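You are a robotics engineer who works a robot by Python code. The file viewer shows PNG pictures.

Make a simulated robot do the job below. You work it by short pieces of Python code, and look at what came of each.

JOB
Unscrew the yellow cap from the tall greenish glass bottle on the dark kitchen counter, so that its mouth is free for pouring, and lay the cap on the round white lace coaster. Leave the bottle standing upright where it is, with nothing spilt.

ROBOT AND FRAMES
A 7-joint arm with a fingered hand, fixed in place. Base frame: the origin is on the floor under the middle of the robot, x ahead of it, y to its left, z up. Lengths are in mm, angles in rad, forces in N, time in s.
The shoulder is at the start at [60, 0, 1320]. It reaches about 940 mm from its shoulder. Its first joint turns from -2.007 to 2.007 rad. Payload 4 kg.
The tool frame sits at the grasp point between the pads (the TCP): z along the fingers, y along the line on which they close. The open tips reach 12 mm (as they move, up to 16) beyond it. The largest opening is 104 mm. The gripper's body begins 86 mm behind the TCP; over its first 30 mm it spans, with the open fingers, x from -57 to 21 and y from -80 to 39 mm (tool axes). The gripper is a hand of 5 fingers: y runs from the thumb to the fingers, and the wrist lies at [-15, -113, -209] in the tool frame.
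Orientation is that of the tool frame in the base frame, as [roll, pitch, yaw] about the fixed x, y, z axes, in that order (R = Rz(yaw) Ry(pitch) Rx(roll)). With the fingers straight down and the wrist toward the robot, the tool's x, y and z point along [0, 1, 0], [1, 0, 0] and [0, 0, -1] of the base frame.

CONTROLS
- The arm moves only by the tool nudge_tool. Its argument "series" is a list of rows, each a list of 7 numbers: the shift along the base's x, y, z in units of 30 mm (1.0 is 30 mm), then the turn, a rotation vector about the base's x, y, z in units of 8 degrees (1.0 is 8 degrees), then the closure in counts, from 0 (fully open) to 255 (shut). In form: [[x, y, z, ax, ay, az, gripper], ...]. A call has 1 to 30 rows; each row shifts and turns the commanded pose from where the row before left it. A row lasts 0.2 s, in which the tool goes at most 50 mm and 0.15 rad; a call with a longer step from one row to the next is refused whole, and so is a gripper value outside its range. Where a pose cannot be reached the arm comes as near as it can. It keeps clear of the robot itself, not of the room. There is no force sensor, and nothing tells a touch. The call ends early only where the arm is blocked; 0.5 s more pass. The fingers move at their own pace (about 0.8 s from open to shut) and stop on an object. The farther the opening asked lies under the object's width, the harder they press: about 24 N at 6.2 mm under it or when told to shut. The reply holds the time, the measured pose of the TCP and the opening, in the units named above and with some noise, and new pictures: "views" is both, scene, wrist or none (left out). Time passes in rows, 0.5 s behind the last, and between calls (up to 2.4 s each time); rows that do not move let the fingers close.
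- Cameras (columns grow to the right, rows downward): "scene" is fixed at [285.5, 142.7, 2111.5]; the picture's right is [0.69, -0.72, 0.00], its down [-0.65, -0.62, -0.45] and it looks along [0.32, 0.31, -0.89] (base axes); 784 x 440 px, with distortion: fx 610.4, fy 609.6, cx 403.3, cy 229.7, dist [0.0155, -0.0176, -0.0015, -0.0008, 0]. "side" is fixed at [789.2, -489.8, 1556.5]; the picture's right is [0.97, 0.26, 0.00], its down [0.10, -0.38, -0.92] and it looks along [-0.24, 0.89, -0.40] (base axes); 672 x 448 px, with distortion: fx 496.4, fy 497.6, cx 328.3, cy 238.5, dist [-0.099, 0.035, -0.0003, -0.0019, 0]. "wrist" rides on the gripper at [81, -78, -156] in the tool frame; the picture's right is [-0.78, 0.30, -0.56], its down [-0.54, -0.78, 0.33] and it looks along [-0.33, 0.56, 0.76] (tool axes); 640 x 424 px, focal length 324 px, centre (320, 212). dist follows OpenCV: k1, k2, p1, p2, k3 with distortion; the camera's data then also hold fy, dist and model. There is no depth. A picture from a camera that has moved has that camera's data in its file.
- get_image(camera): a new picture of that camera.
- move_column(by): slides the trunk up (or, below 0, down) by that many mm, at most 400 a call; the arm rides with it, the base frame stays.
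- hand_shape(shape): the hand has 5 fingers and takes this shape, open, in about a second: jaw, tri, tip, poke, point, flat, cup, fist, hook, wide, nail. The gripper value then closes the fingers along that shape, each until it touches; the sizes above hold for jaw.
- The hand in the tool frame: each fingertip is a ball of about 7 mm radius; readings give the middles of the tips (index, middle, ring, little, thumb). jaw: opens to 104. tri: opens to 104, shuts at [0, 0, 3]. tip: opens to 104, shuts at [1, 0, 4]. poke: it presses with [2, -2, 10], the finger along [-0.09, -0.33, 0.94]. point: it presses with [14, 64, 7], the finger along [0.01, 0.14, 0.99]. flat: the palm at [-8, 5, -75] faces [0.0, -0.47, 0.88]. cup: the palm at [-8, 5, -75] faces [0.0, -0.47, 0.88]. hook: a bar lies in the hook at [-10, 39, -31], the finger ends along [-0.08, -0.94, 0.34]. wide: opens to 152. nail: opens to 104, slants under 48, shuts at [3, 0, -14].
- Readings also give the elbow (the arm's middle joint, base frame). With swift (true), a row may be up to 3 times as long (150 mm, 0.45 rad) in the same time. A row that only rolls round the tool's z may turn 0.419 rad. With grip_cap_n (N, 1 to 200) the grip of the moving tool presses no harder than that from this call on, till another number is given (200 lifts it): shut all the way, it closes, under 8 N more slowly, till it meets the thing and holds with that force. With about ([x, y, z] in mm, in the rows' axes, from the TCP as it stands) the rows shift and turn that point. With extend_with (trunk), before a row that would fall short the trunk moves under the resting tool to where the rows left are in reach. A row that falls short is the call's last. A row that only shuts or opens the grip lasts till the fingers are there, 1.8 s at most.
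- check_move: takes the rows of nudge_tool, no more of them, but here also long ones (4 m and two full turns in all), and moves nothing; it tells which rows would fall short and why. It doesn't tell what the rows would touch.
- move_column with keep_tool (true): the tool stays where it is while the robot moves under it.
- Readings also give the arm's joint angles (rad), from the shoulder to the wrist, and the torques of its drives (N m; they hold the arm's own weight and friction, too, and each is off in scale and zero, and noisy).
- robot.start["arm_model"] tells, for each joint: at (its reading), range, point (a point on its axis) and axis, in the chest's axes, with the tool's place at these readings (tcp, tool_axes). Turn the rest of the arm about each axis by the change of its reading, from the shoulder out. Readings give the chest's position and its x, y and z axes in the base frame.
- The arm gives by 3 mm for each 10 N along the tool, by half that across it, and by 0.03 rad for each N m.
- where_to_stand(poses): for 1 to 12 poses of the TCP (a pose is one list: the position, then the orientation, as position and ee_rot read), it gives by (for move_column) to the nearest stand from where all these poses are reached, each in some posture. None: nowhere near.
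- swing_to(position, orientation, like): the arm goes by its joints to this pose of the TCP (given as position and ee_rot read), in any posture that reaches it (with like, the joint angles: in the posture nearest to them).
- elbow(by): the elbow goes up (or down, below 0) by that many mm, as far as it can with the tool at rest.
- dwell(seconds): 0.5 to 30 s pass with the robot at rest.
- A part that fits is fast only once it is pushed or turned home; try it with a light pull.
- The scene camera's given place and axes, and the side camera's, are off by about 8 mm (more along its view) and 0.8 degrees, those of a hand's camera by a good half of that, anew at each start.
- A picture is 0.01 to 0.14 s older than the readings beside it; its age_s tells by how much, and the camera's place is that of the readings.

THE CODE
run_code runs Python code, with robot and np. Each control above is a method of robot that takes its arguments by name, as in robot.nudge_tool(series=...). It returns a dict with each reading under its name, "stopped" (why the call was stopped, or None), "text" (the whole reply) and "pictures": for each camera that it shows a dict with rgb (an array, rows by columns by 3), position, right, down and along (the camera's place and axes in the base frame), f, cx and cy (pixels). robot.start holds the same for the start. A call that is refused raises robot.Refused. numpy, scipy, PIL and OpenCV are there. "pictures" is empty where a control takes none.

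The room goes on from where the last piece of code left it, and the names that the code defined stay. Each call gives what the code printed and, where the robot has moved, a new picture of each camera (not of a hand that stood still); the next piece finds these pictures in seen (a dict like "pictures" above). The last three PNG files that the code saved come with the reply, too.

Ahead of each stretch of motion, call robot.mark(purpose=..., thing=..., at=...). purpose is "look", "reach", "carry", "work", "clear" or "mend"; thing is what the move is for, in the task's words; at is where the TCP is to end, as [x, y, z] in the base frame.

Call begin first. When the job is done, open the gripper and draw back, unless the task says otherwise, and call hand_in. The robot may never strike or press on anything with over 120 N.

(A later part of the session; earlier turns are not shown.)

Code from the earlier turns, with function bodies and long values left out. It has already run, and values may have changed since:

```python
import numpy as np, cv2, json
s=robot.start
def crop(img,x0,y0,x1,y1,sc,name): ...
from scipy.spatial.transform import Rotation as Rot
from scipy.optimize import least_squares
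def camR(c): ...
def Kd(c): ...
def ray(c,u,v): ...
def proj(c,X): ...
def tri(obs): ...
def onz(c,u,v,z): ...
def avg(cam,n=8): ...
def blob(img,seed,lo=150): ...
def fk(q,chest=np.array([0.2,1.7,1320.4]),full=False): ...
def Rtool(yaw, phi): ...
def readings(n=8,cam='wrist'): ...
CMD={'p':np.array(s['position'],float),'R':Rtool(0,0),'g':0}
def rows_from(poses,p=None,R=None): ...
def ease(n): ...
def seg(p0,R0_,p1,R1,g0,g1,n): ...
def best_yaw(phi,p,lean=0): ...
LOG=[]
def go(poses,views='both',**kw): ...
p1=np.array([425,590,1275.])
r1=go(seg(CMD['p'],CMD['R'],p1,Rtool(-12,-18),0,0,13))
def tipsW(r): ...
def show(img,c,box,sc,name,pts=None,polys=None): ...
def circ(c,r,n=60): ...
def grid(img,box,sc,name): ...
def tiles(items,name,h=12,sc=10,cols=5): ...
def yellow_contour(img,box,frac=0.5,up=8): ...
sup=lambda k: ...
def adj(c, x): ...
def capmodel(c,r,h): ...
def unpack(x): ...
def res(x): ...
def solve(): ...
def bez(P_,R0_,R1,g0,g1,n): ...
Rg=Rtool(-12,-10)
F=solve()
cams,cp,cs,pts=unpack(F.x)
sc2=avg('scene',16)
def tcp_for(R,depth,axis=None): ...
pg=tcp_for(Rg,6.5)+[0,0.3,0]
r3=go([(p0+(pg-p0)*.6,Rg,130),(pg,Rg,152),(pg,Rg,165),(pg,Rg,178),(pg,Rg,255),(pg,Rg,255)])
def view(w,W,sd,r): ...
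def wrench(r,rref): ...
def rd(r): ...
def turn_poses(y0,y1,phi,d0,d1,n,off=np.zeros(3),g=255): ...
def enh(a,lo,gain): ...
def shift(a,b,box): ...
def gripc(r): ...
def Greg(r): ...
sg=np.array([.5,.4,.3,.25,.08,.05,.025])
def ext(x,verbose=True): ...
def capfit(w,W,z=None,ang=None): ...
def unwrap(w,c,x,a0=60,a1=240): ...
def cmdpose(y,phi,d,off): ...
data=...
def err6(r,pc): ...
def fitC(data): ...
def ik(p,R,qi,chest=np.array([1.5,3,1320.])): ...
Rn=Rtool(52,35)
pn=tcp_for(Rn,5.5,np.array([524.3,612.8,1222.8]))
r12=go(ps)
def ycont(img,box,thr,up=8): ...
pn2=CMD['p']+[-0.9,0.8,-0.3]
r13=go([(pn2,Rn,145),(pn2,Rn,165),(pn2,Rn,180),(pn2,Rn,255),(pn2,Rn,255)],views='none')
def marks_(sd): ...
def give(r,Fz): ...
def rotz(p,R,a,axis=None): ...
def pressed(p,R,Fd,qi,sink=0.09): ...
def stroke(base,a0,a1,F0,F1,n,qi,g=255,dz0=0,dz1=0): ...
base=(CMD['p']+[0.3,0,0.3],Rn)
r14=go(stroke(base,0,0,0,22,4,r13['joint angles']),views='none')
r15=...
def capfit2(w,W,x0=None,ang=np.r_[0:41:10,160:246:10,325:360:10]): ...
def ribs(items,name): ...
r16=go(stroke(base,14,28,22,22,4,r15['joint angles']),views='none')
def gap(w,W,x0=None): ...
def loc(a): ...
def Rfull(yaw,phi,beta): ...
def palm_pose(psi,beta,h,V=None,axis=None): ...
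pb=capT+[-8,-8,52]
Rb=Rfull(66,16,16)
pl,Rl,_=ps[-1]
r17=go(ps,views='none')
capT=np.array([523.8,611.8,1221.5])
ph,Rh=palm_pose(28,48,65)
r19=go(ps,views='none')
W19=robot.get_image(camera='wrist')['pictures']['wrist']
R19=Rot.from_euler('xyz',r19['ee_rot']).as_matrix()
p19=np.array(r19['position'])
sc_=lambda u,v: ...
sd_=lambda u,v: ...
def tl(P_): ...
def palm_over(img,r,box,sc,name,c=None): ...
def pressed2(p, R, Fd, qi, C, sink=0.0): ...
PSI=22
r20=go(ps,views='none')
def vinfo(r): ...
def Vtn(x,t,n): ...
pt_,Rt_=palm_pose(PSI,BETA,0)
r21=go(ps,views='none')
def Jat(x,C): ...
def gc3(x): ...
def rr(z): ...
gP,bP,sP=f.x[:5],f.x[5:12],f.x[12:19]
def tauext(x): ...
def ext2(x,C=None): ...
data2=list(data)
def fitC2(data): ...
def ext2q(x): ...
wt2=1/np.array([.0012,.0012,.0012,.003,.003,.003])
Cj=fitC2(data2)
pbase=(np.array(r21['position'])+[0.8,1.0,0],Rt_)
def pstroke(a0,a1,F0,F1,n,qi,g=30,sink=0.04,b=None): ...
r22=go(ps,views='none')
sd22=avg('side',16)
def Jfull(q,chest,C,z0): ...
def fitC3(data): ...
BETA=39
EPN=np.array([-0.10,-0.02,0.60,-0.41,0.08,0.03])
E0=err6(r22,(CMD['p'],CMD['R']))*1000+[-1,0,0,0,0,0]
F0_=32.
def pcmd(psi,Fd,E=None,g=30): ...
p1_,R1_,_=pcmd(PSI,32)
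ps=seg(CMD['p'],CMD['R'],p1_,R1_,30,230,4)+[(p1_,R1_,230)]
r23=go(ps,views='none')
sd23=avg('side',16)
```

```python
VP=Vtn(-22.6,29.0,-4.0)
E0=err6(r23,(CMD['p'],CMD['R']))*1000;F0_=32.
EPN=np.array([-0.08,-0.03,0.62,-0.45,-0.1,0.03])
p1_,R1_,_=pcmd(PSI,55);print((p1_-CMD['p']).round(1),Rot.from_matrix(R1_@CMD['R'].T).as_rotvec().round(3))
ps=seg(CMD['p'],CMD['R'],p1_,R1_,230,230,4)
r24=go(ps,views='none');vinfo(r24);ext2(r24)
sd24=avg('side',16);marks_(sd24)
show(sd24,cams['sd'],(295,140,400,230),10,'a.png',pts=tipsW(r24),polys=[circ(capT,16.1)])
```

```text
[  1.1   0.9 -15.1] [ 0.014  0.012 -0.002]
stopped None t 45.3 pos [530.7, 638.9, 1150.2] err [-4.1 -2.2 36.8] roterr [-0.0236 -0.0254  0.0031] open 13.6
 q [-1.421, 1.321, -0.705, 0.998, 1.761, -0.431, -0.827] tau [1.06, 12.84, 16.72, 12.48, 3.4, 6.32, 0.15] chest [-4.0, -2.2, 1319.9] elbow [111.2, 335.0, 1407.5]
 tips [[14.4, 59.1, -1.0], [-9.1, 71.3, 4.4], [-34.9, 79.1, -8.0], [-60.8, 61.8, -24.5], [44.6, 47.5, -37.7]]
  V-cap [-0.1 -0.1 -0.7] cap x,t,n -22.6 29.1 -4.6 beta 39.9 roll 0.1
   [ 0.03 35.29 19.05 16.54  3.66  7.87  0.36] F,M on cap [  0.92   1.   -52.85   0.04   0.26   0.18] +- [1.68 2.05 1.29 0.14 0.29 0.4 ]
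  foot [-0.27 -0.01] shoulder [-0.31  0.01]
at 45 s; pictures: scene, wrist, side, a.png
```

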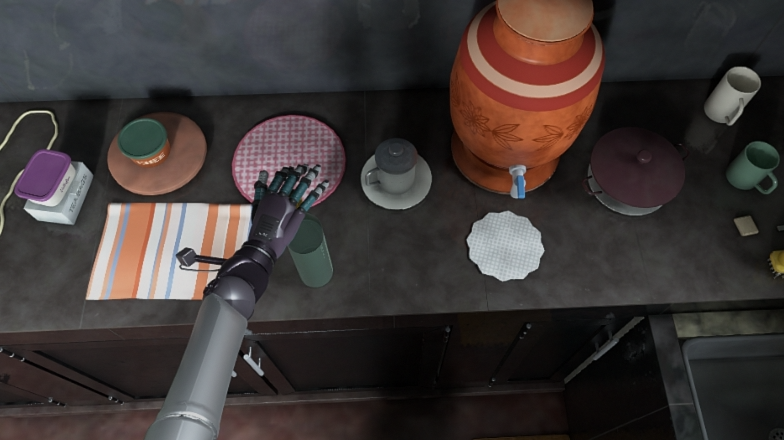

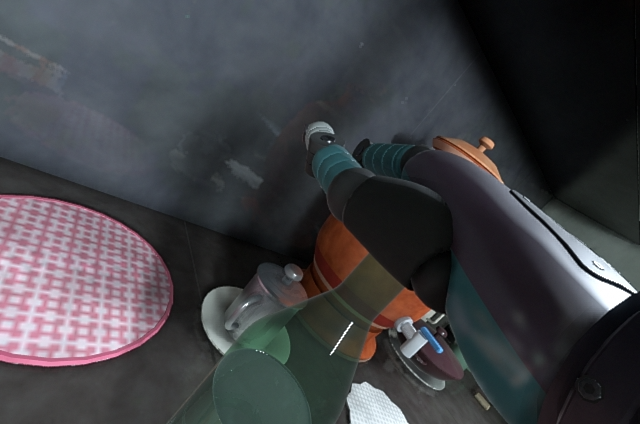

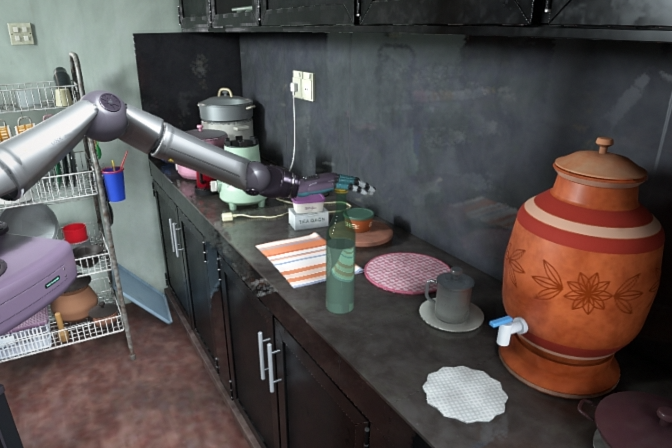

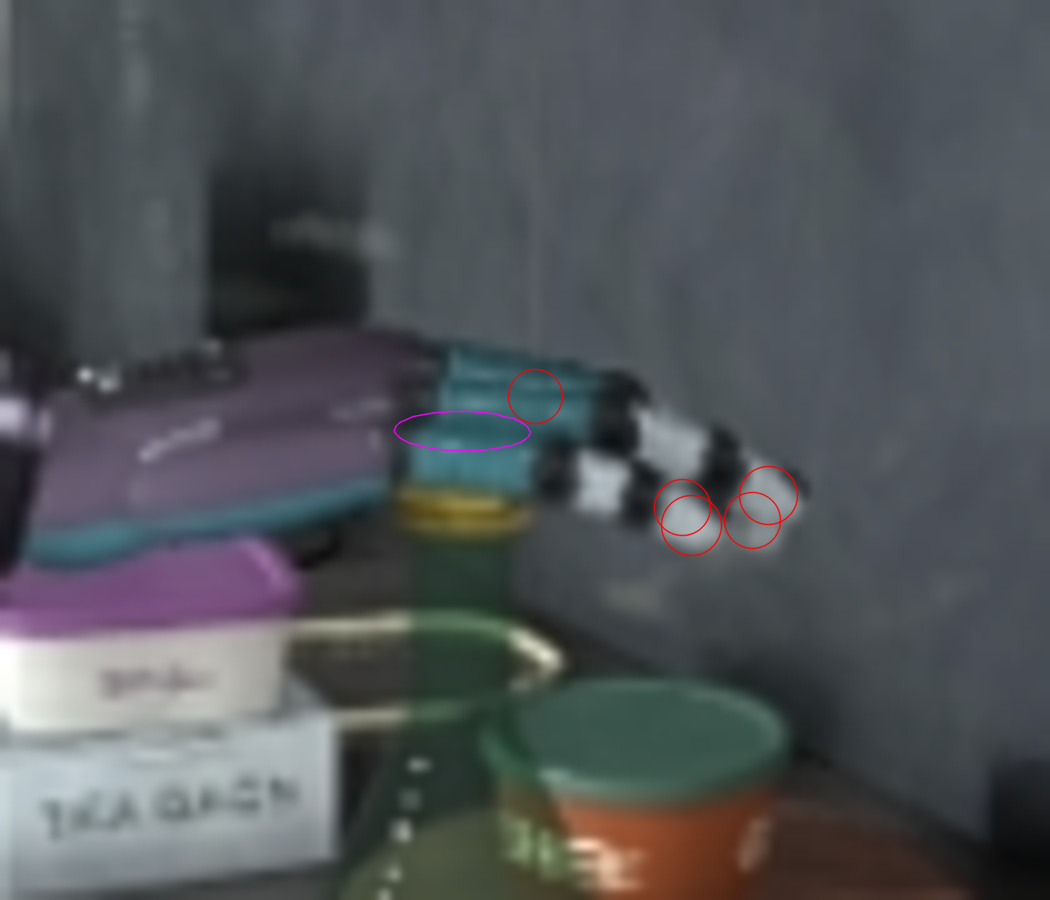

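```python
VP=Vtn(-22.6,29.1,-4.6+0.04*21);BETA=39.5
E0=err6(r24,(CMD['p'],CMD['R']))*1000;F0_=53.
def pturn(psi0,psi1,n,Fd=53,dE=np.zeros(6),g=230):
    out=[];p0,R0_,_=pcmd(psi0,Fd);dp=CMD['p']-p0;dr=Rot.from_matrix(CMD['R']@R0_.T).as_rotvec()
    for t in ease(n):
        p,R,_=pcmd(psi0+(psi1-psi0)*t,Fd,E0+dE*t);k=max(0,1-2*t)
        out.append((p+dp*k,Rot.from_rotvec(dr*k).as_matrix()@R,g))
    return out
robot.mark(purpose='work',thing='yellow cap',at=[float(a) for a in palm_pose(82,BETA,0)[0]])
r25=go(pturn(22,38,5),views='none');vinfo(r25);ext2(r25)
sd25=avg('side',16);marks_(sd25)
show(sd25,cams['sd'],(295,140,400,230),10,'a.png',pts=tipsW(r25),polys=[circ(capT,16.1)])
```

```text
stopped None t 46.9 pos [524.4, 638.3, 1149.8] err [-2.3 -3.4 36.4] roterr [-0.0105 -0.0342 -0.0043] open 14.0
 q [-1.419, 1.281, -0.763, 1.166, 0.66, -0.335, 0.206] tau [-1.02, 10.82, 15.95, 10.71, -0.47, 8.24, 0.11] chest [-3.6, -1.2, 1317.4] elbow [110.1, 329.8, 1419.9]
 tips [[14.4, 59.1, -1.0], [-9.1, 71.3, 4.4], [-36.4, 78.9, -8.2], [-60.8, 61.8, -24.5], [44.6, 47.5, -37.7]]
  V-cap [ 1.  -2.2 -1.6] cap x,t,n -20.3 29.8 -5.2 beta 40.4 roll -0.3
   [-2.11 32.59 18.67 14.51 -0.63 10.37  0.32] F,M on cap [ -1.2    3.18 -49.37  -0.09   0.39  -0.03] +- [1.83 1.96 1.33 0.19 0.26 0.39]
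  foot [-0.4   0.47] shoulder [-0.27  0.06]
at 47 s; pictures: scene, wrist, side, a.png
```

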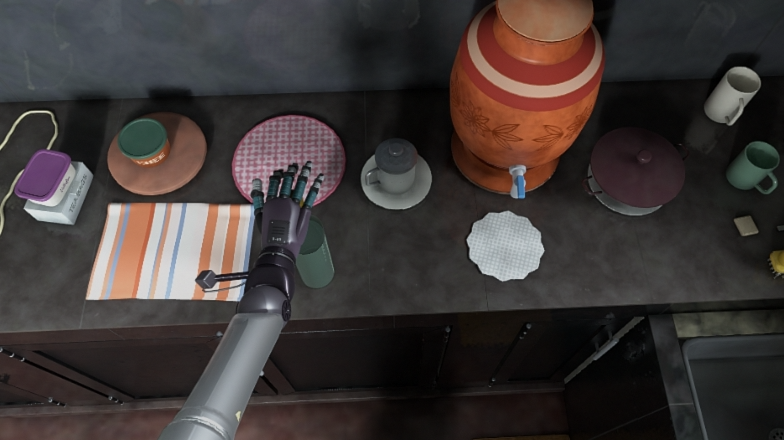

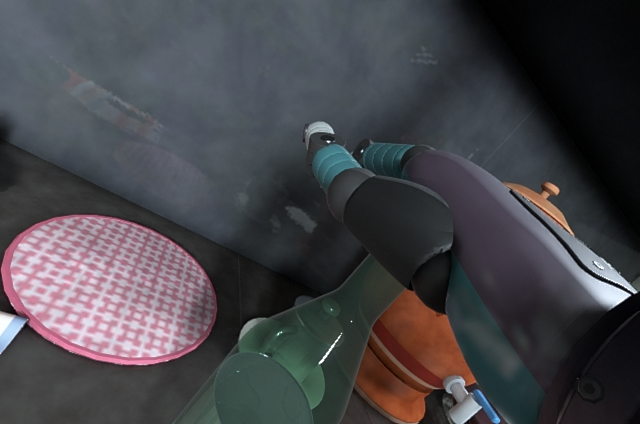

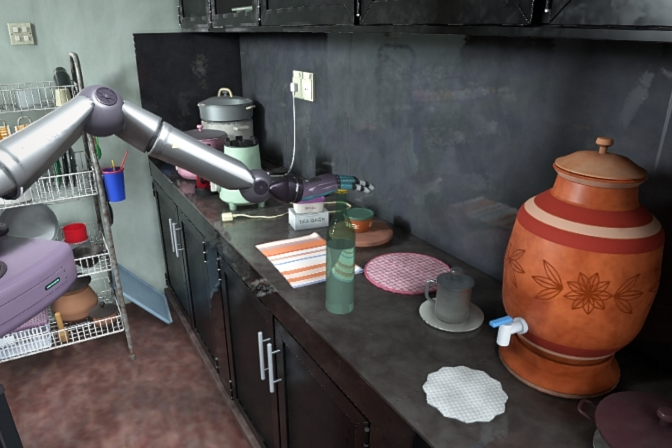

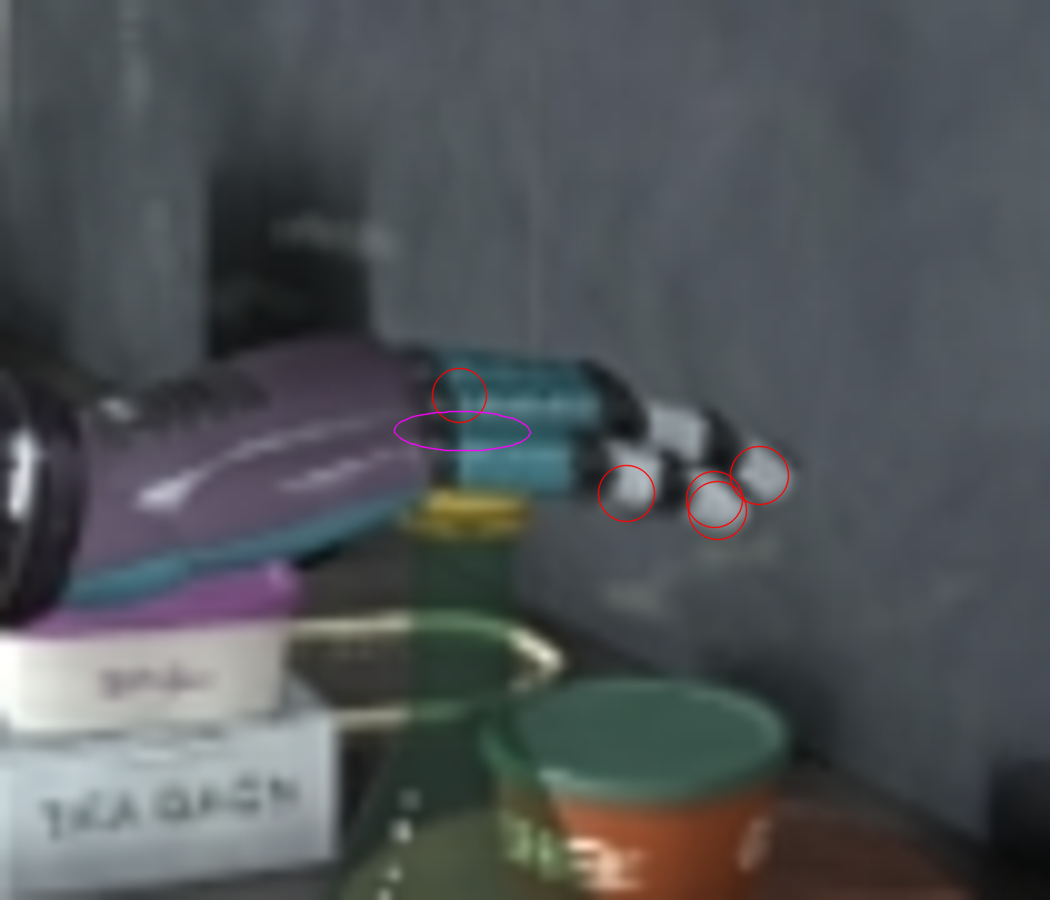

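```python
capT=np.array([524.2,609.6,1221.5])
E0=err6(r25,(CMD['p'],CMD['R']))*1000;F0_=53.
VP=Vtn(-22.6,29.1,-5.2);BETA=40
dE=np.array([1.0,-0.5,0,14,-1,0])
r26=go(pturn(38,58,6,dE=dE),views='none');vinfo(r26);ext2(r26)
sd26=avg('side',16);marks_(sd26);w26=avg('wrist',8);sc26=avg('scene',8)
show(sd26,cams['sd'],(295,140,400,230),10,'a.png',pts=tipsW(r26),polys=[circ(capT,16.1)])
```

```text
stopped None t 48.8 pos [515.8, 639.9, 1150.0] err [ 0.4 -0.  37.5] roterr [ 0.0009 -0.0384 -0.0063] open 14.4
 q [-1.14, 1.154, -0.419, 1.218, -0.237, -0.579, 0.559] tau [-1.38, 16.35, 9.76, 17.25, -3.11, 7.14, 0.09] chest [-2.2, -2.4, 1319.0] elbow [195.9, 288.9, 1461.6]
 tips [[14.4, 59.1, -1.0], [-10.2, 71.9, 4.2], [-36.4, 78.9, -8.2], [-60.8, 61.8, -24.5], [44.6, 47.5, -37.7]]
  V-cap [1.5 4.  0.3] cap x,t,n -23.5 24.8 -5.7 beta 40.0 roll 0.2
   [-2.48 38.34 10.   22.14 -3.51  9.    0.3 ] F,M on cap [ -2.96   1.84 -52.65  -0.26   0.29   0.19] +- [1.92 2.17 1.44 0.26 0.18 0.33]
  foot [ 0.78 -0.08] shoulder [0.23 0.16]
at 49 s; pictures: scene, wrist, side, a.png
```

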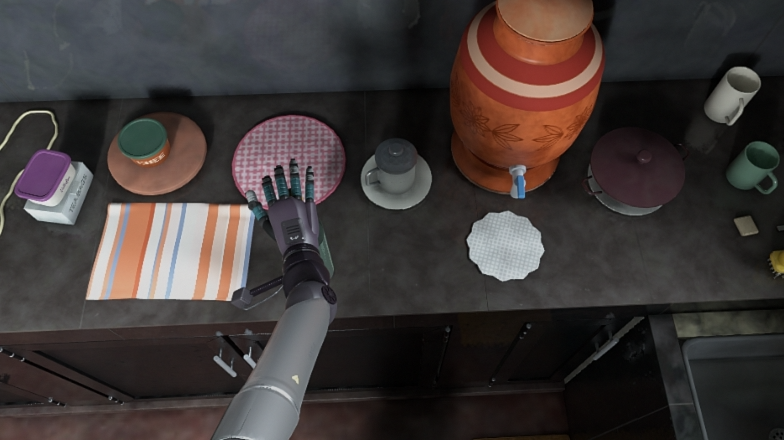

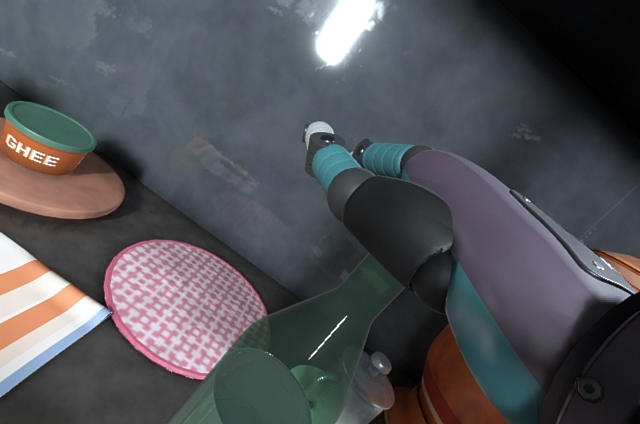

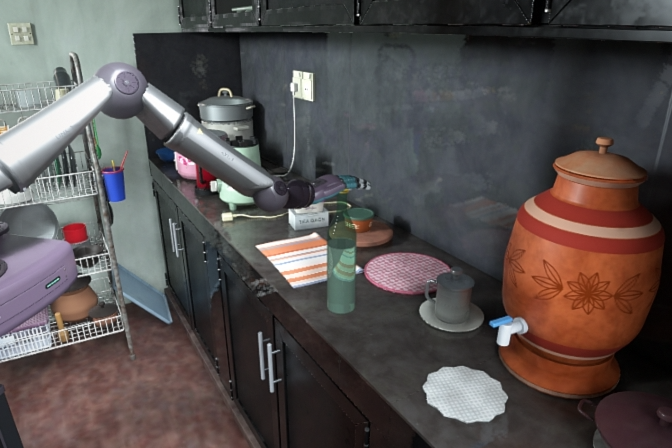

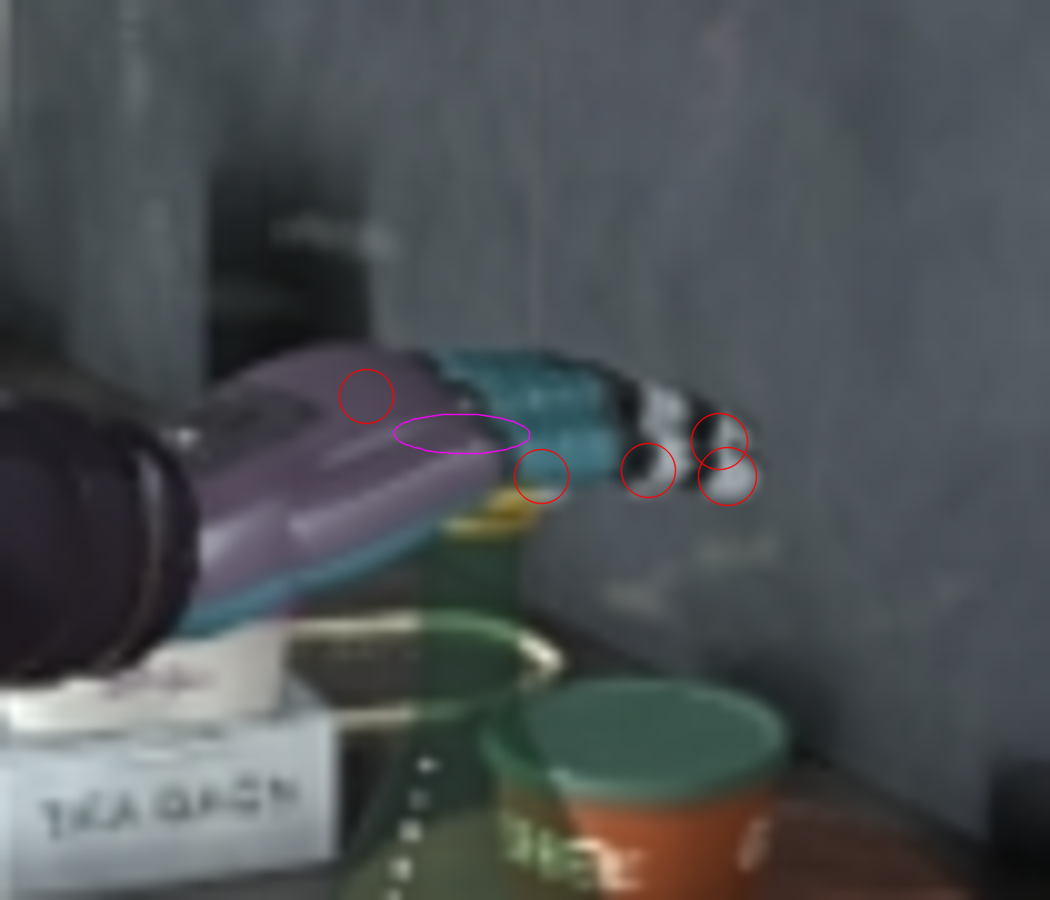

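```python
# rebuild commanded poses of all readings
print(len(LOG))
ALL=[('r1',r1,(p1,Rtool(-12,-18))),('r3',r3,(pg,Rg))]+[(n,x,pc) for n,(x,pc) in zip(['r4','r5','r6','r7','r8','r9','r10','r11'],data[:8])]
ALL+=[('r12',r12,(pn,Rn)),('r13',r13,(pn2,Rn))]
def stroke_old(a):
    Cold=np.array([1.46,1.21,0,0,1.49,1.17,6.78])*1e-3
    global Cj;keep=Cj;Cj=Cold
    global capT;kc=capT;capT=np.array([524.4,612.5,1221.5])
    o=stroke(base,a,a,22,22,1,r14['joint angles'])[-1][:2];Cj=keep;capT=kc;return o
ALL+=[('r14',r14,stroke_old(0)),('r15',r15,stroke_old(14)),('r16',r16,stroke_old(28)),('r17',r17,(pb,Rb)),('r19',r19,(ph,Rh))]
def fromerr(r,ep,er): return (np.array(r['position'])-ep,Rot.from_rotvec(-np.array(er)).as_matrix()@Rot.from_euler('xyz',r['ee_rot']).as_matrix())
ALL+=[('r20',r20,fromerr(r20,[-1.3,-.5,1.9],[-.004,.0046,.0025])),('r21',r21,fromerr(r21,[-1.6,-1.7,6.6],[-.0046,-.0008,-.0004])),('r22',r22,fromerr(r22,[-3.1,-1.6,20.9],[-.0144,.0011,.0002])),
      ('r23',r23,fromerr(r23,[-3.1,-1.8,22.1],[-.018,-.0089,.0014])),('r24',r24,fromerr(r24,[-4.1,-2.2,36.8],[-.0236,-.0254,.0031])),('r25',r25,fromerr(r25,[-2.3,-3.4,36.4],[-.0105,-.0342,-.0043])),('r26',r26,(CMD['p'],CMD['R']))]
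FREE={'r1','r12','r17','r19'};NOTQ={'r3','r4','r5','r6','r13','r14','r20','r21','r22','r23','r24'}
def prep(ALL):
    D=[];qp=np.array(s['joint angles']);sgn=np.zeros(7)
    for n,x,pc in ALL:
        q=np.array(x['joint angles']);dq=q-qp;sgn=np.clip(sgn+dq/0.012,-1,1);qp=q
        C=np.r_[capT[:2],1221.5 if int(n[1:])>=20 else 1213]
        R=Rot.from_euler('xyz',x['ee_rot']).as_matrix();p=np.array(x['position'])
        D.append(dict(n=n,Jc=Jfull(q,x['chest position'],C,350),J=Jfull(q,x['chest position'],p,350),G=Greg(x)[0],R=R,rc=(C-p)/1000,e=err6(x,pc),tau=np.array(x['joint torques']),s=sgn.copy()))
    return D
def model_err(z,d,w):
    c=np.exp(z[:8])*1e-3;c=np.r_[c,c[7]];kt=z[8:12]
    M=w[3:]+np.cross(d['rc'],w[:3]);Ft=d['R'].T@w[:3]
    e=-d['J'].T@(c*(d['Jc']@w))-np.r_[d['R']@(Ft*[kt[0],kt[0],kt[1]])*1e-3,M*kt[2]*1e-3]
    return e-d['J'][:7].T@(d['s']*z[12:19]*1e-3)
def fitall(D):
    z0=np.r_[np.log([.6,.6,.6,.6,1.5,1.5,2,.2]),.15,.3,30,0,np.ones(7)*.5,gP,bP,sP,np.zeros(7)];nz=len(z0)
    def f(x):
        z=x[:nz];o=[];Wv=x[nz:].reshape(-1,6)
        for d,w in zip(D,Wv):
            o+=list((model_err(z,d,w)-d['e'])/[.0008,.0008,.0008,.002,.002,.002])
            o+=list((z[31:38]*(d['G']@z[19:24]+d['Jc'][:7]@w)+z[24:31]+z[38:45]*d['s']-d['tau'])/sg/1.3)
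            o+=list(w/([.05,.05,.05,.005,.005,.005] if d['n'] in FREE else [4,4,100,.3,.3,.1 if d['n'] in NOTQ else 1]))
        o+=list((z[:8]-z0[:8])/1.)+list((z[8:12]-z0[8:12])/[.08,.12,6,1])+list((z[12:19]-.5)/1.)+list((z[31:38]-1)/.07)+list(z[24:31]/sg/4)+list(z[38:45]/sg)+list((z[19:24]-gP)/1)
        return np.array(o)
    s_=least_squares(f,np.r_[z0,np.zeros(6*len(D))],x_scale='jac');z=s_.x[:nz]
    sd=np.sqrt(np.diag(np.linalg.inv(s_.jac.T@s_.jac)))[nz:].reshape(-1,6)
    print('cost',round(s_.cost,1),'dof',len(s_.fun)-len(s_.x));print('c',np.exp(z[:8]).round(2),'cart',z[8:11].round(2),'lag',z[12:19].round(1),'scale',z[31:38].round(2),'fr',z[38:45].round(2))
    for d,w,e in zip(D,s_.x[nz:].reshape(-1,6),sd): print(d['n'],w.round(2),'+-',e[[0,3,5]].round(2),((model_err(z,d,w)-d['e'])*1e3).round(1))
    return z
ZZ=fitall(prep(ALL))
```

```text
24
cost 97.8 dof 312
c [0.79 0.3  0.63 0.79 1.97 1.5  1.67 0.18] cart [ 0.11  0.3  30.44] lag [ 0.5  0.4 -0.4  0.5  1.1 -0.1 -0. ] scale [0.97 1.02 1.04 1.04 1.02 0.98 1.04] fr [ 0.19  0.27 -0.03  0.03 -0.02  0.02 -0.01]
r1 [ 0.   -0.01 -0.    0.   -0.   -0.  ] +- [0.05 0.   0.  ] [-1.4 -0.9 -1.3  0.3 -0.8 -4. ]
r3 [ 0.54 -0.24 -0.48  0.1  -0.13  0.02] +- [0.56 0.06 0.04] [-0.3  0.6  0.3  1.5  0.  -2.7]
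r4 [ 0.95  0.56 -8.65  0.09 -0.17 -0.02] +- [0.55 0.06 0.04] [-1.2  0.4 -0.3  1.4  0.5 -1.9]
r5 [ 0.57  0.47 -8.75  0.07 -0.1  -0.01] +- [0.55 0.06 0.04] [-0.7  0.1 -0.1  1.2 -0.1 -2.1]
r6 [  1.42   1.3  -22.76   0.05  -0.15  -0.05] +- [0.57 0.06 0.04] [ 0.2 -0.1  0.3  0.9 -0.1 -2.3]
r7 [ -1.6    2.02 -21.02   0.04   0.03   0.17] +- [0.61 0.07 0.05] [ 0.5  0.3  0.1  0.4  0.2 -1.2]
r8 [ -0.67   3.34 -32.    -0.     0.08   0.05] +- [0.62 0.08 0.05] [-0.6 -1.1 -0.6 -1.2  0.   2.4]
r9 [ -2.45   2.77 -29.03  -0.12   0.05   0.14] +- [0.62 0.08 0.05] [-0.2 -0.1  0.3  0.3  0.9 -2.3]
r10 [ -2.36   0.73 -15.16  -0.16   0.07   0.05] +- [0.58 0.07 0.05] [-1.4  0.3  0.4 -0.7 -0.1  0.9]
r11 [ 0.38  0.05 -1.64  0.03  0.06  0.04] +- [0.56 0.06 0.05] [ 0.   0.8 -1.6  0.1 -0.3  1.7]
r12 [-0.01  0.01 -0.    0.   -0.    0.  ] +- [0.05 0.   0.  ] [-1.5  1.5 -0.5  0.6 -0.9  3.3]
r13 [-0.06 -0.59 -0.57  0.   -0.07  0.01] +- [0.61 0.05 0.05] [-0.3 -0.5 -1.2 -1.2 -0.7  1.7]
r14 [ -0.01  -1.69 -19.11  -0.14  -0.15   0.02] +- [0.63 0.06 0.05] [ 0.4  0.4 -1.1 -1.4 -0.9  2.4]
r15 [  0.78   0.73 -20.54   0.05  -0.15   0.25] +- [0.64 0.06 0.06] [ 0.   1.4  0.5  1.3  0.2 -0.6]
r16 [ -1.58   0.46 -20.32   0.09  -0.18   0.34] +- [0.66 0.07 0.06] [ 0.3 -0.4  0.3  0.5  0.1 -1.3]
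r17 [-0.   -0.01 -0.01 -0.   -0.    0.  ] +- [0.05 0.   0.  ] [-0.4  0.3 -1.7  2.3 -1.9  0.4]
r19 [ 0.01  0.    0.    0.   -0.    0.  ] +- [0.05 0.   0.  ] [ 1.1 -0.2  0.1  1.8 -2.7  0.6]
r20 [ 0.38  0.24 -3.85  0.11 -0.24 -0.05] +- [0.92 0.06 0.05] [ 0.4  0.4  0.1 -1.8 -1.  -0. ]
r21 [ 0.42 -0.61 -8.88  0.04 -0.11 -0.03] +- [0.92 0.06 0.05] [ 0.4  1.8 -0.3 -1.3 -0.4  0.9]
r22 [ -2.15  -0.17 -33.18   0.01  -0.5    0.02] +- [1.   0.07 0.06] [ 1.4  0.4  1.2 -0.9 -1.3  0.7]
r23 [ -0.84   1.12 -32.67   0.14  -0.12  -0.03] +- [1.   0.07 0.06] [ 1.1 -0.2  0.5  0.3  0.3 -0.8]
r24 [ -0.32   0.49 -52.99  -0.05   0.08  -0.06] +- [1.14 0.08 0.07] [-0.4  0.3 -0.  -0.5 -0.1 -0.6]
r25 [ -0.88   3.22 -50.61   0.14   0.11   0.33] +- [1.13 0.09 0.09] [-0.7  0.9 -0.6  1.4  1.5 -0.4]
r26 [ -5.06  -0.86 -51.81  -0.25   0.4    0.49] +- [0.97 0.12 0.1 ] [-0.9 -0.9 -0.  -0.6 -0.7  0.5]
at 49 s; pictures: none, as the robot has not moved
```

```python
SG=prep(ALL)[-1]['s'].copy();QP=np.array(r26['joint angles'])
capT=np.array([526.0,613.0,1221.5])
def mk(q,chest,p,R,sg_,C=None):
    C=capT if C is None else C
    return dict(Jc=Jfull(q,chest,C,350),J=Jfull(q,chest,p,350),R=R,rc=(C-p)/1000,s=sg_)
def est(x,C=None,upd=True,pc=None):
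    global SG,QP
    q=np.array(x['joint angles'])
    if upd: SG=np.clip(SG+(q-QP)/0.012,-1,1);QP=q
    d=mk(q,x['chest position'],np.array(x['position']),Rot.from_euler('xyz',x['ee_rot']).as_matrix(),SG.copy(),C);G=Greg(x)[0];z=ZZ
    e=err6(x,pc or (CMD['p'],CMD['R']))
    f=lambda w:np.r_[(model_err(z,d,w)-e)/[.0008,.0008,.0008,.002,.002,.002],(z[31:38]*(G@z[19:24]+d['Jc'][:7]@w)+z[24:31]+z[38:45]*d['s']-x['joint torques'])/sg/1.3,w/[5,5,100,.5,.5,1]]
    w=least_squares(f,np.zeros(6)).x;print('   wrench on cap',w.round(2));return w
def palm_step(x,w,dpsi,Fd,n,Tz=None,gain=1.0,g=230,shift_=np.zeros(3)):
    q=np.array(x['joint angles']);ch=np.array(x['chest position']);p=np.array(x['position']);R=Rot.from_euler('xyz',x['ee_rot']).as_matrix()
    e0=model_err(ZZ,mk(q,ch,p,R,SG),w)
    pa=CMD['p']+e0[:3]*1000;Ra=Rot.from_rotvec(e0[3:]).as_matrix()@CMD['R']
    k=Fd/-w[2];wt_=np.array([w[0]*(1-gain),w[1]*(1-gain),-Fd,w[3]*k,w[4]*k,w[5] if Tz is None else Tz]);out=[];q1=q
    for t in ease(n):
        tw=min(1,t*2.2) if dpsi else t;wi=w+(wt_-w)*tw
        pi,Ri=rotz(pa,Ra,dpsi*t);pi=pi+np.r_[0.12*(wi-w)[:2],0.03*(wi-w)[2]]+shift_*tw
        q1=ik(pi,Ri,q1,ch);e=model_err(ZZ,mk(q1,ch,pi,Ri,SG),wi)
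        out.append((pi-e[:3]*1000,Rot.from_rotvec(-e[3:]).as_matrix()@Ri,g))
    return out
wv=est(r26,upd=False)
ps=palm_step(r26,wv,0,70,3,gain=0.9);print((ps[-1][0]-CMD['p']).round(1))
r27=go(ps,views='none');vinfo(r27);wv=est(r27);ALL.append(('r27',r27,ps[-1][:2]))
sd27=avg('side',12);marks_(sd27)
if r27['stopped'] is None and np.hypot(*wv[:2])<4 and -wv[2]<80:
    ps=palm_step(r27,wv,9,70,4,Tz=0.65,gain=0.8)
    r28=go(ps,views='none');vinfo(r28);wv=est(r28);ALL.append(('r28',r28,ps[-1][:2]))
    sd28=avg('side',12);marks_(sd28)
```

```text
wrench on cap [ -5.34  -1.19 -51.63  -0.1    0.34   0.48]
[  4.8  -0.3 -14.4]
stopped stopped in row 3: the arm was blocked; the commanded pose is now the measured one t 49.8 pos [519.6, 644.3, 1152.0] err [-0.6  4.7 54. ] roterr [-0.0017 -0.0775 -0.0022] open 12.3
 q [-1.133, 1.141, -0.41, 1.213, -0.246, -0.569, 0.546] tau [1.01, -13.85, 1.45, -1.45, -0.18, 0.66, -0.08] chest [0.1, 2.3, 1318.5] elbow [192.8, 288.0, 1467.7]
 tips [[14.0, 57.8, -1.5], [-10.0, 68.7, 6.1], [-34.9, 74.9, -5.1], [-59.8, 60.6, -23.2], [44.6, 47.5, -37.7]]
  V-cap [2.9 5.5 2.6] cap x,t,n -23.1 22.4 -3.9 beta 39.9 roll 0.9
   wrench on cap [ 17.22  21.9  -25.08   1.08  -0.35   0.1 ]
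  foot [ 1.02 -0.29] shoulder [1.28 0.34]
at 50 s; pictures: scene, wrist, side
```

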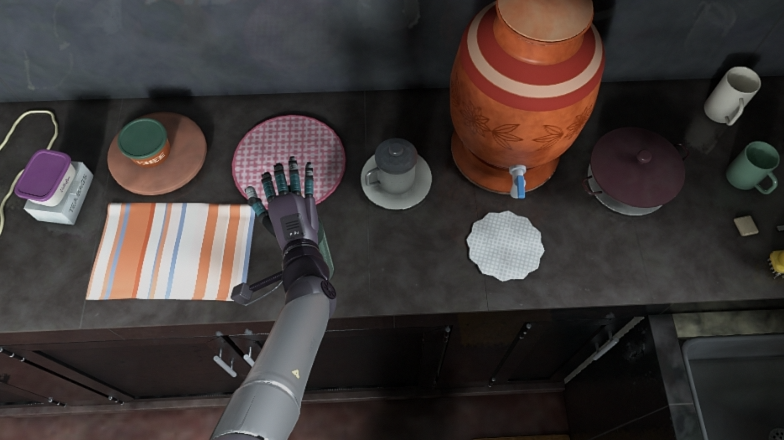

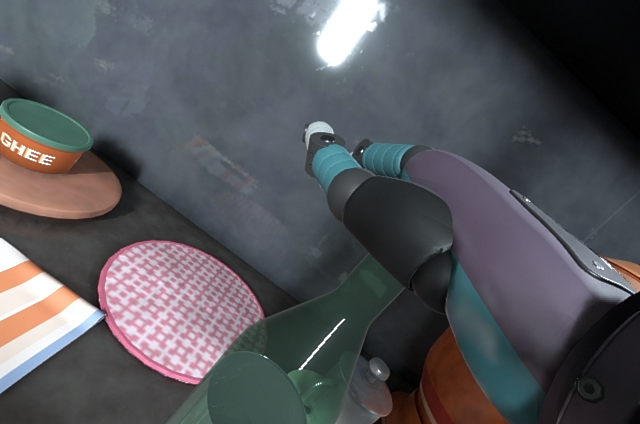

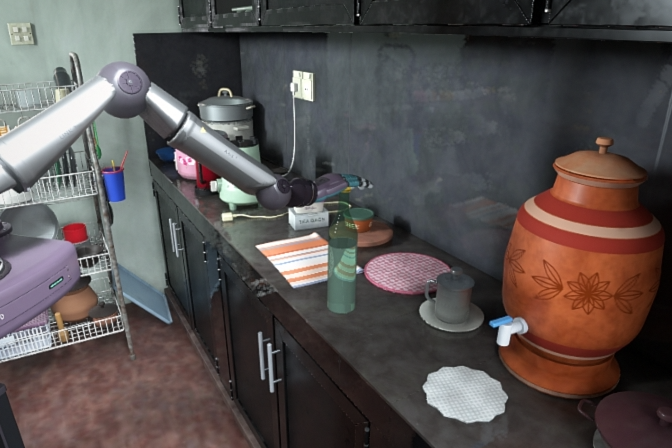

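```python
print(r27['text'])
ALL.pop()
rs=[robot.dwell(seconds=0.5) for i in range(2)]
for x in rs: print(x['position'],x['ee_rot'],x['joint torques'],x['fingertips'][:3])
r28=rs[-1]
def est_tau(xs,C=None):
    x=xs[-1];q=np.array(x['joint angles']);z=ZZ
    d=mk(q,x['chest position'],np.array(x['position']),Rot.from_euler('xyz',x['ee_rot']).as_matrix(),SG*0,C);G=Greg(x)[0]
    tau=np.mean([y['joint torques'] for y in xs],0)
    f=lambda w:np.r_[(z[31:38]*(G@z[19:24]+d['Jc'][:7]@w)+z[24:31]-tau)/sg,w/[3,3,100,.1,.1,.15]]
    w=least_squares(f,np.zeros(6)).x;return w,model_err(ZZ,d,w)
wv,e_=est_tau([r27]+rs);print(wv.round(2),(e_*1000).round(1))
sd28=avg('side',16);sc28=avg('scene',12);w28=avg('wrist',12);W28=robot.get_image(camera='wrist')['pictures']['wrist'];marks_(sd28)
print('scene foot',shift(sc2,sc28,(312,272,340,294)))
prof=[(36,0),(36,100),(36,200),(12.5,290),(12.5,315)]
pl=[circ([526.6,613.5,880+h],r_) for r_,h in prof]
show(sd28,cams['sd'],(300,160,385,325),7,'a.png',polys=pl)
show(w28,adj(W28,F.x[12:18]),(160,220,440,424),4,'b.png',polys=pl[1:])
```

```text
clock: 49.8
position: [519.6, 644.3, 1152.0]
ee_rot: [2.445, 0.015, 2.583]
opening: 12.3
shape: cup
fingertips: [[14.0, 57.8, -1.5], [-10.0, 68.7, 6.1], [-34.9, 74.9, -5.1], [-59.8, 60.6, -23.2], [44.6, 47.5, -37.7]]
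joint angles: [-1.133, 1.141, -0.41, 1.213, -0.246, -0.569, 0.546]
joint torques: [1.01, -13.85, 1.45, -1.45, -0.18, 0.66, -0.08]
elbow: [192.8, 288.0, 1467.7]
joints allow a turn about the tool's z of: [0.698, -1.745]
trunk travel left (down, up): [-900.0, 90.0]
chest position: [0.1, 2.3, 1318.5]
chest axes: [[1.0, 0.0, -0.0008], [0.0, 1.0, -0.002], [0.0008, 0.002, 1.0]]
stopped in row 3: the arm was blocked; the commanded pose is now the measured one
[520.2, 643.2, 1152.9] [2.439, 0.005, 2.588] [1.3, -15.19, 1.14, -1.38, -0.09, 0.34, -0.11] [[11.7, 45.1, 2.5], [-8.9, 56.3, 8.0], [-34.6, 66.0, -2.2]]
[520.2, 642.9, 1152.5] [2.439, 0.005, 2.588] [0.86, -15.25, 1.27, -1.77, -0.21, 0.37, -0.12] [[12.8, 47.4, 0.8], [-9.3, 59.5, 7.8], [-35.1, 69.2, -2.9]]
[  0.46   1.   -11.32   0.07   0.06   0.09] [ -0.7  -0.7   8.3  -1.6 -10.5  -2.3]
  foot [ 1.03 -0.19] shoulder [1.19 0.25]
Traceback (most recent call last):
  File "code45", line 15, in <module>
    print('scene foot',shift(sc2,sc28,(312,272,340,294)))
                       ~~~~~^^^^^^^^^^^^^^^^^^^^^^^^^^^^
  File "code16", line 14, in shift
    _,M=cv2.findTransformECC(f(a),f(b),M,cv2.MOTION_TRANSLATION,(3,200,1e-6),None,3);return M[:,2].round(2)
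        ~~~~~~~~~~~~~~~~~~~~^^^^^^^^^^^^^^^^^^^^^^^^^^^^^^^^^^^^^^^^^^^^^^^^^^^^^^^^
cv2.error: OpenCV(4.12.0) /io/opencv/modules/video/src/ecc.cpp:589: error: (-7:Iterations do not converge) The algorithm stopped before its convergence. The correlation is going to be minimized. Images may be uncorrelated or non-overlapped in function 'findTransformECC'
at 51 s; pictures: scene, wrist, side
```

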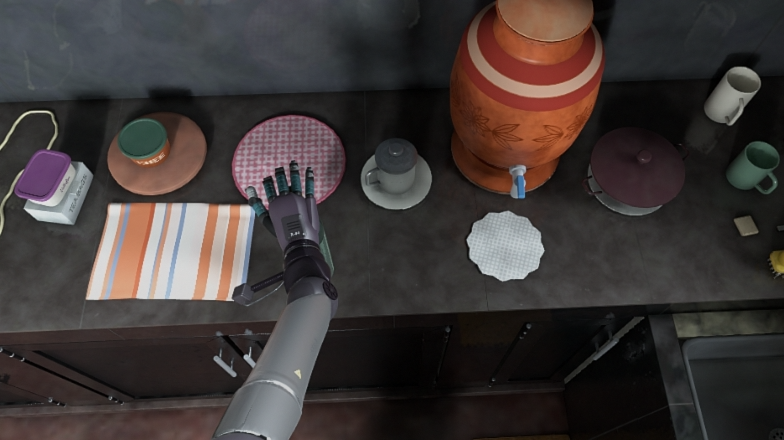

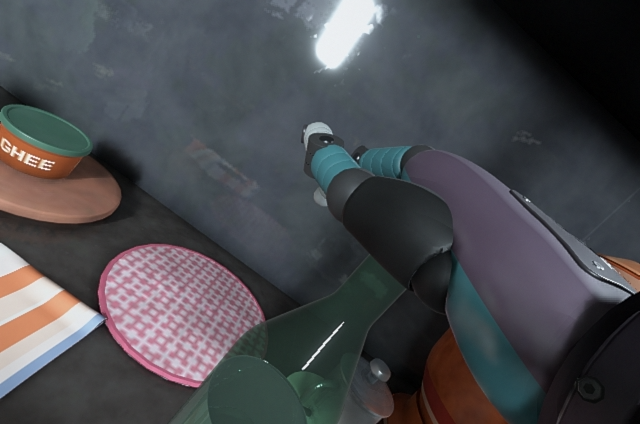

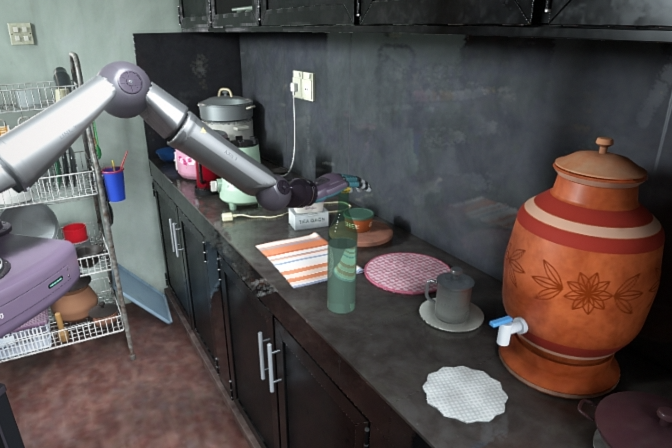

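```python
CMD['p']=np.array(r28['position'])-e_[:3]*1000;CMD['R']=Rot.from_rotvec(-e_[3:]).as_matrix()@Rot.from_euler('xyz',r28['ee_rot']).as_matrix()
print(CMD['p']);vinfo(r28)
def neck(c,cx,cy):
    out=[]
    for r_,h in [(12.5,318),(12.5,288),(35.5,215),(35.5,180)]: out.append(circ([cx,cy,880+h],r_))
    return out
W26=r26['pictures'].get('wrist')
def wcam(r):
    R=Rot.from_euler('xyz',r['ee_rot']).as_matrix();c=dict(W19);Rr=R@R19.T
    c['position']=np.array(r['position'])+Rr@(W19['position']-p19)
    for k in ('right','down','along'): c[k]=Rr@np.array(W19[k])
    return adj(c,F.x[12:18])
show(enh(w28,10,1.8),adj(W28,F.x[12:18]),(170,235,430,424),4,'a.png',polys=neck(None,526.8,613.6))
show(enh(w26,10,1.8),wcam(r26),(170,235,430,424),4,'b.png',polys=neck(None,526.0,613.0))
show(sd28,cams['sd'],(300,160,385,325),7,'c.png',polys=neck(None,526.8,613.6)+[circ([526.8,613.6,880],35)])
```

```text
[ 520.94731633  643.5741456  1144.17093776]
  V-cap [4.  3.4 2.8] cap x,t,n -21.0 23.5 -3.5 beta 40.3 roll 0.3
at 51 s; pictures: a.png, b.png, c.png
```

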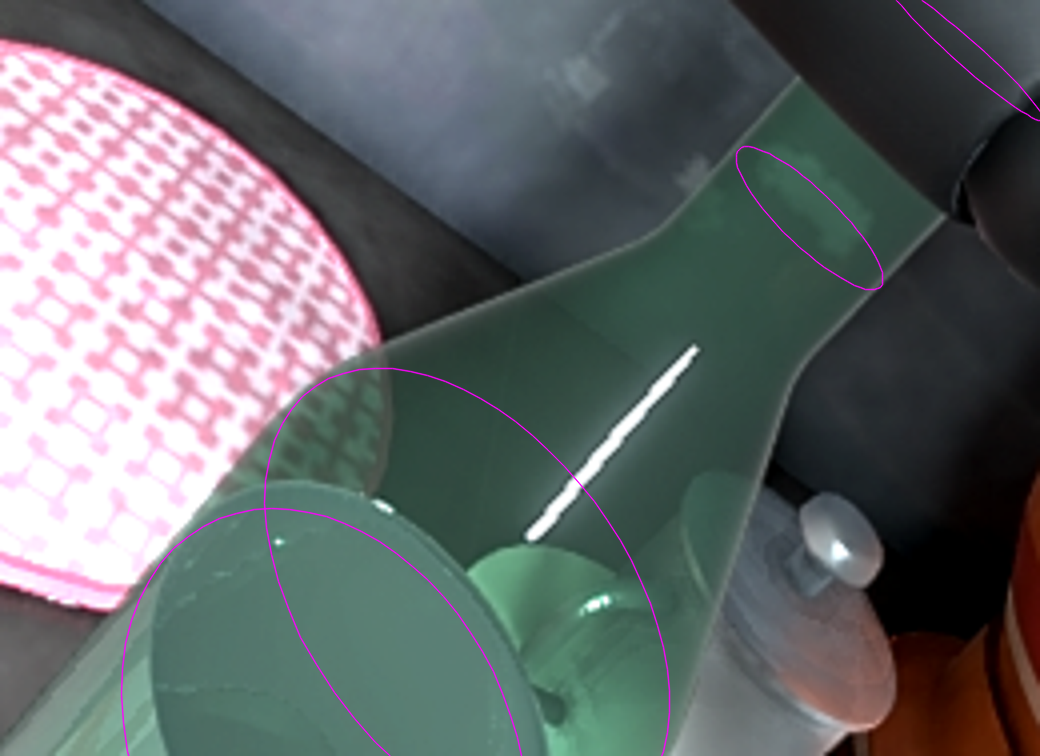

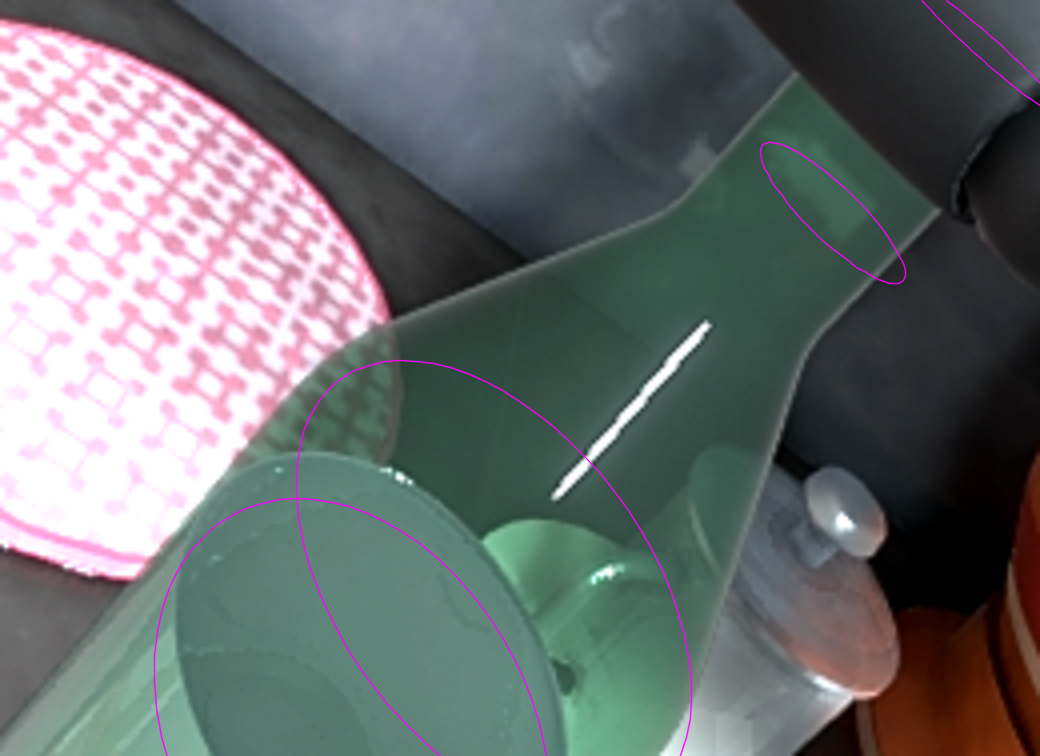

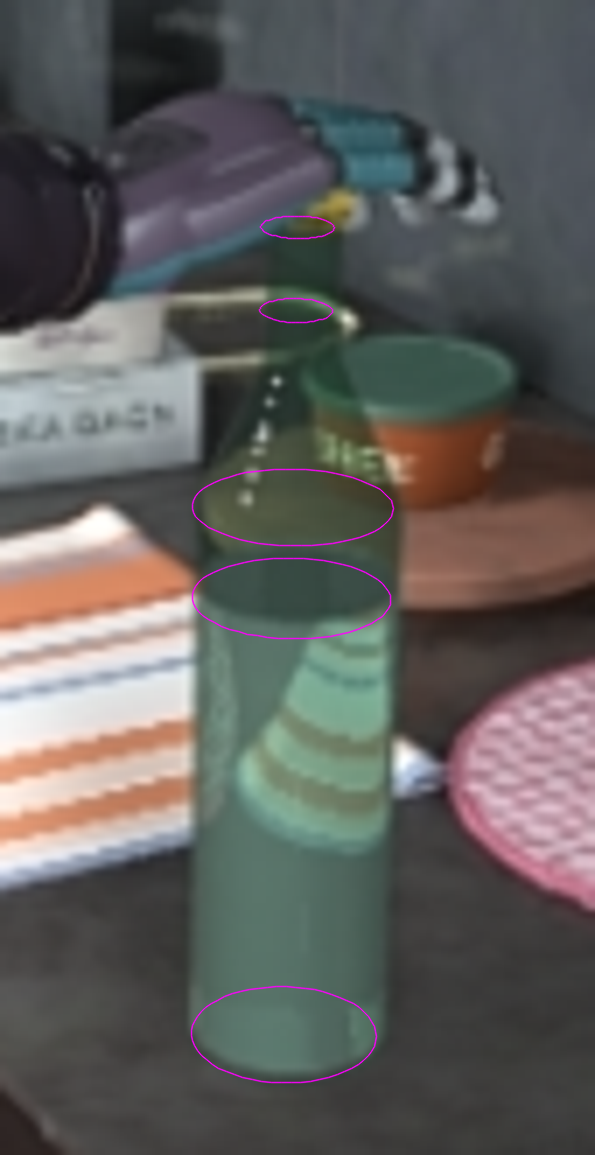

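```python
capT=np.array([528.0,615.0,1221.5])
QP=np.array(r28['joint angles']);SG=SG*0
w0_=np.array([0.5,1.0,-11.3,0,0,0.])
ps=palm_step(r28,w0_,0,53,5,gain=1.0,shift_=np.array([-1.2,-1.2,-0.8]),g=170)
ps=[(p,R,170 if i<4 else 225) for i,(p,R,g) in enumerate(ps)];ps.append((ps[-1][0],ps[-1][1],225))
print((ps[-1][0]-CMD['p']).round(1))
robot.mark(purpose='work',thing='yellow cap',at=[float(a) for a in palm_pose(95,BETA,0)[0]])
r29=go(ps,views='none');vinfo(r29);wv=est(r29)
sd29=avg('side',12);marks_(sd29)
```

```text
[  1.5  -1.4 -32.3]
stopped None t 52.7 pos [520.0, 640.5, 1150.0] err [-2.5 -1.7 38.2] roterr [-0.0049 -0.0417 -0.004 ] open 6.8
 q [-1.119, 1.164, -0.398, 1.19, -0.243, -0.572, 0.546] tau [0.72, 16.18, 6.76, 15.59, -2.16, 7.16, 0.14] chest [-2.8, -2.7, 1319.8] elbow [201.3, 287.9, 1458.0]
 tips [[14.8, 56.9, -0.5], [-8.7, 71.3, 4.6], [-33.2, 70.9, -4.0], [-56.2, 45.9, -16.9], [52.8, 42.8, -34.9]]
  V-cap [ 1.6 -1.   0.3] cap x,t,n -20.7 28.9 -4.9 beta 40.2 roll 0.3
   wrench on cap [  1.89   2.46 -51.5    0.34   0.02   0.27]
  foot [ 1.06 -0.09] shoulder [1.18 0.12]
at 53 s; pictures: scene, wrist, side
```

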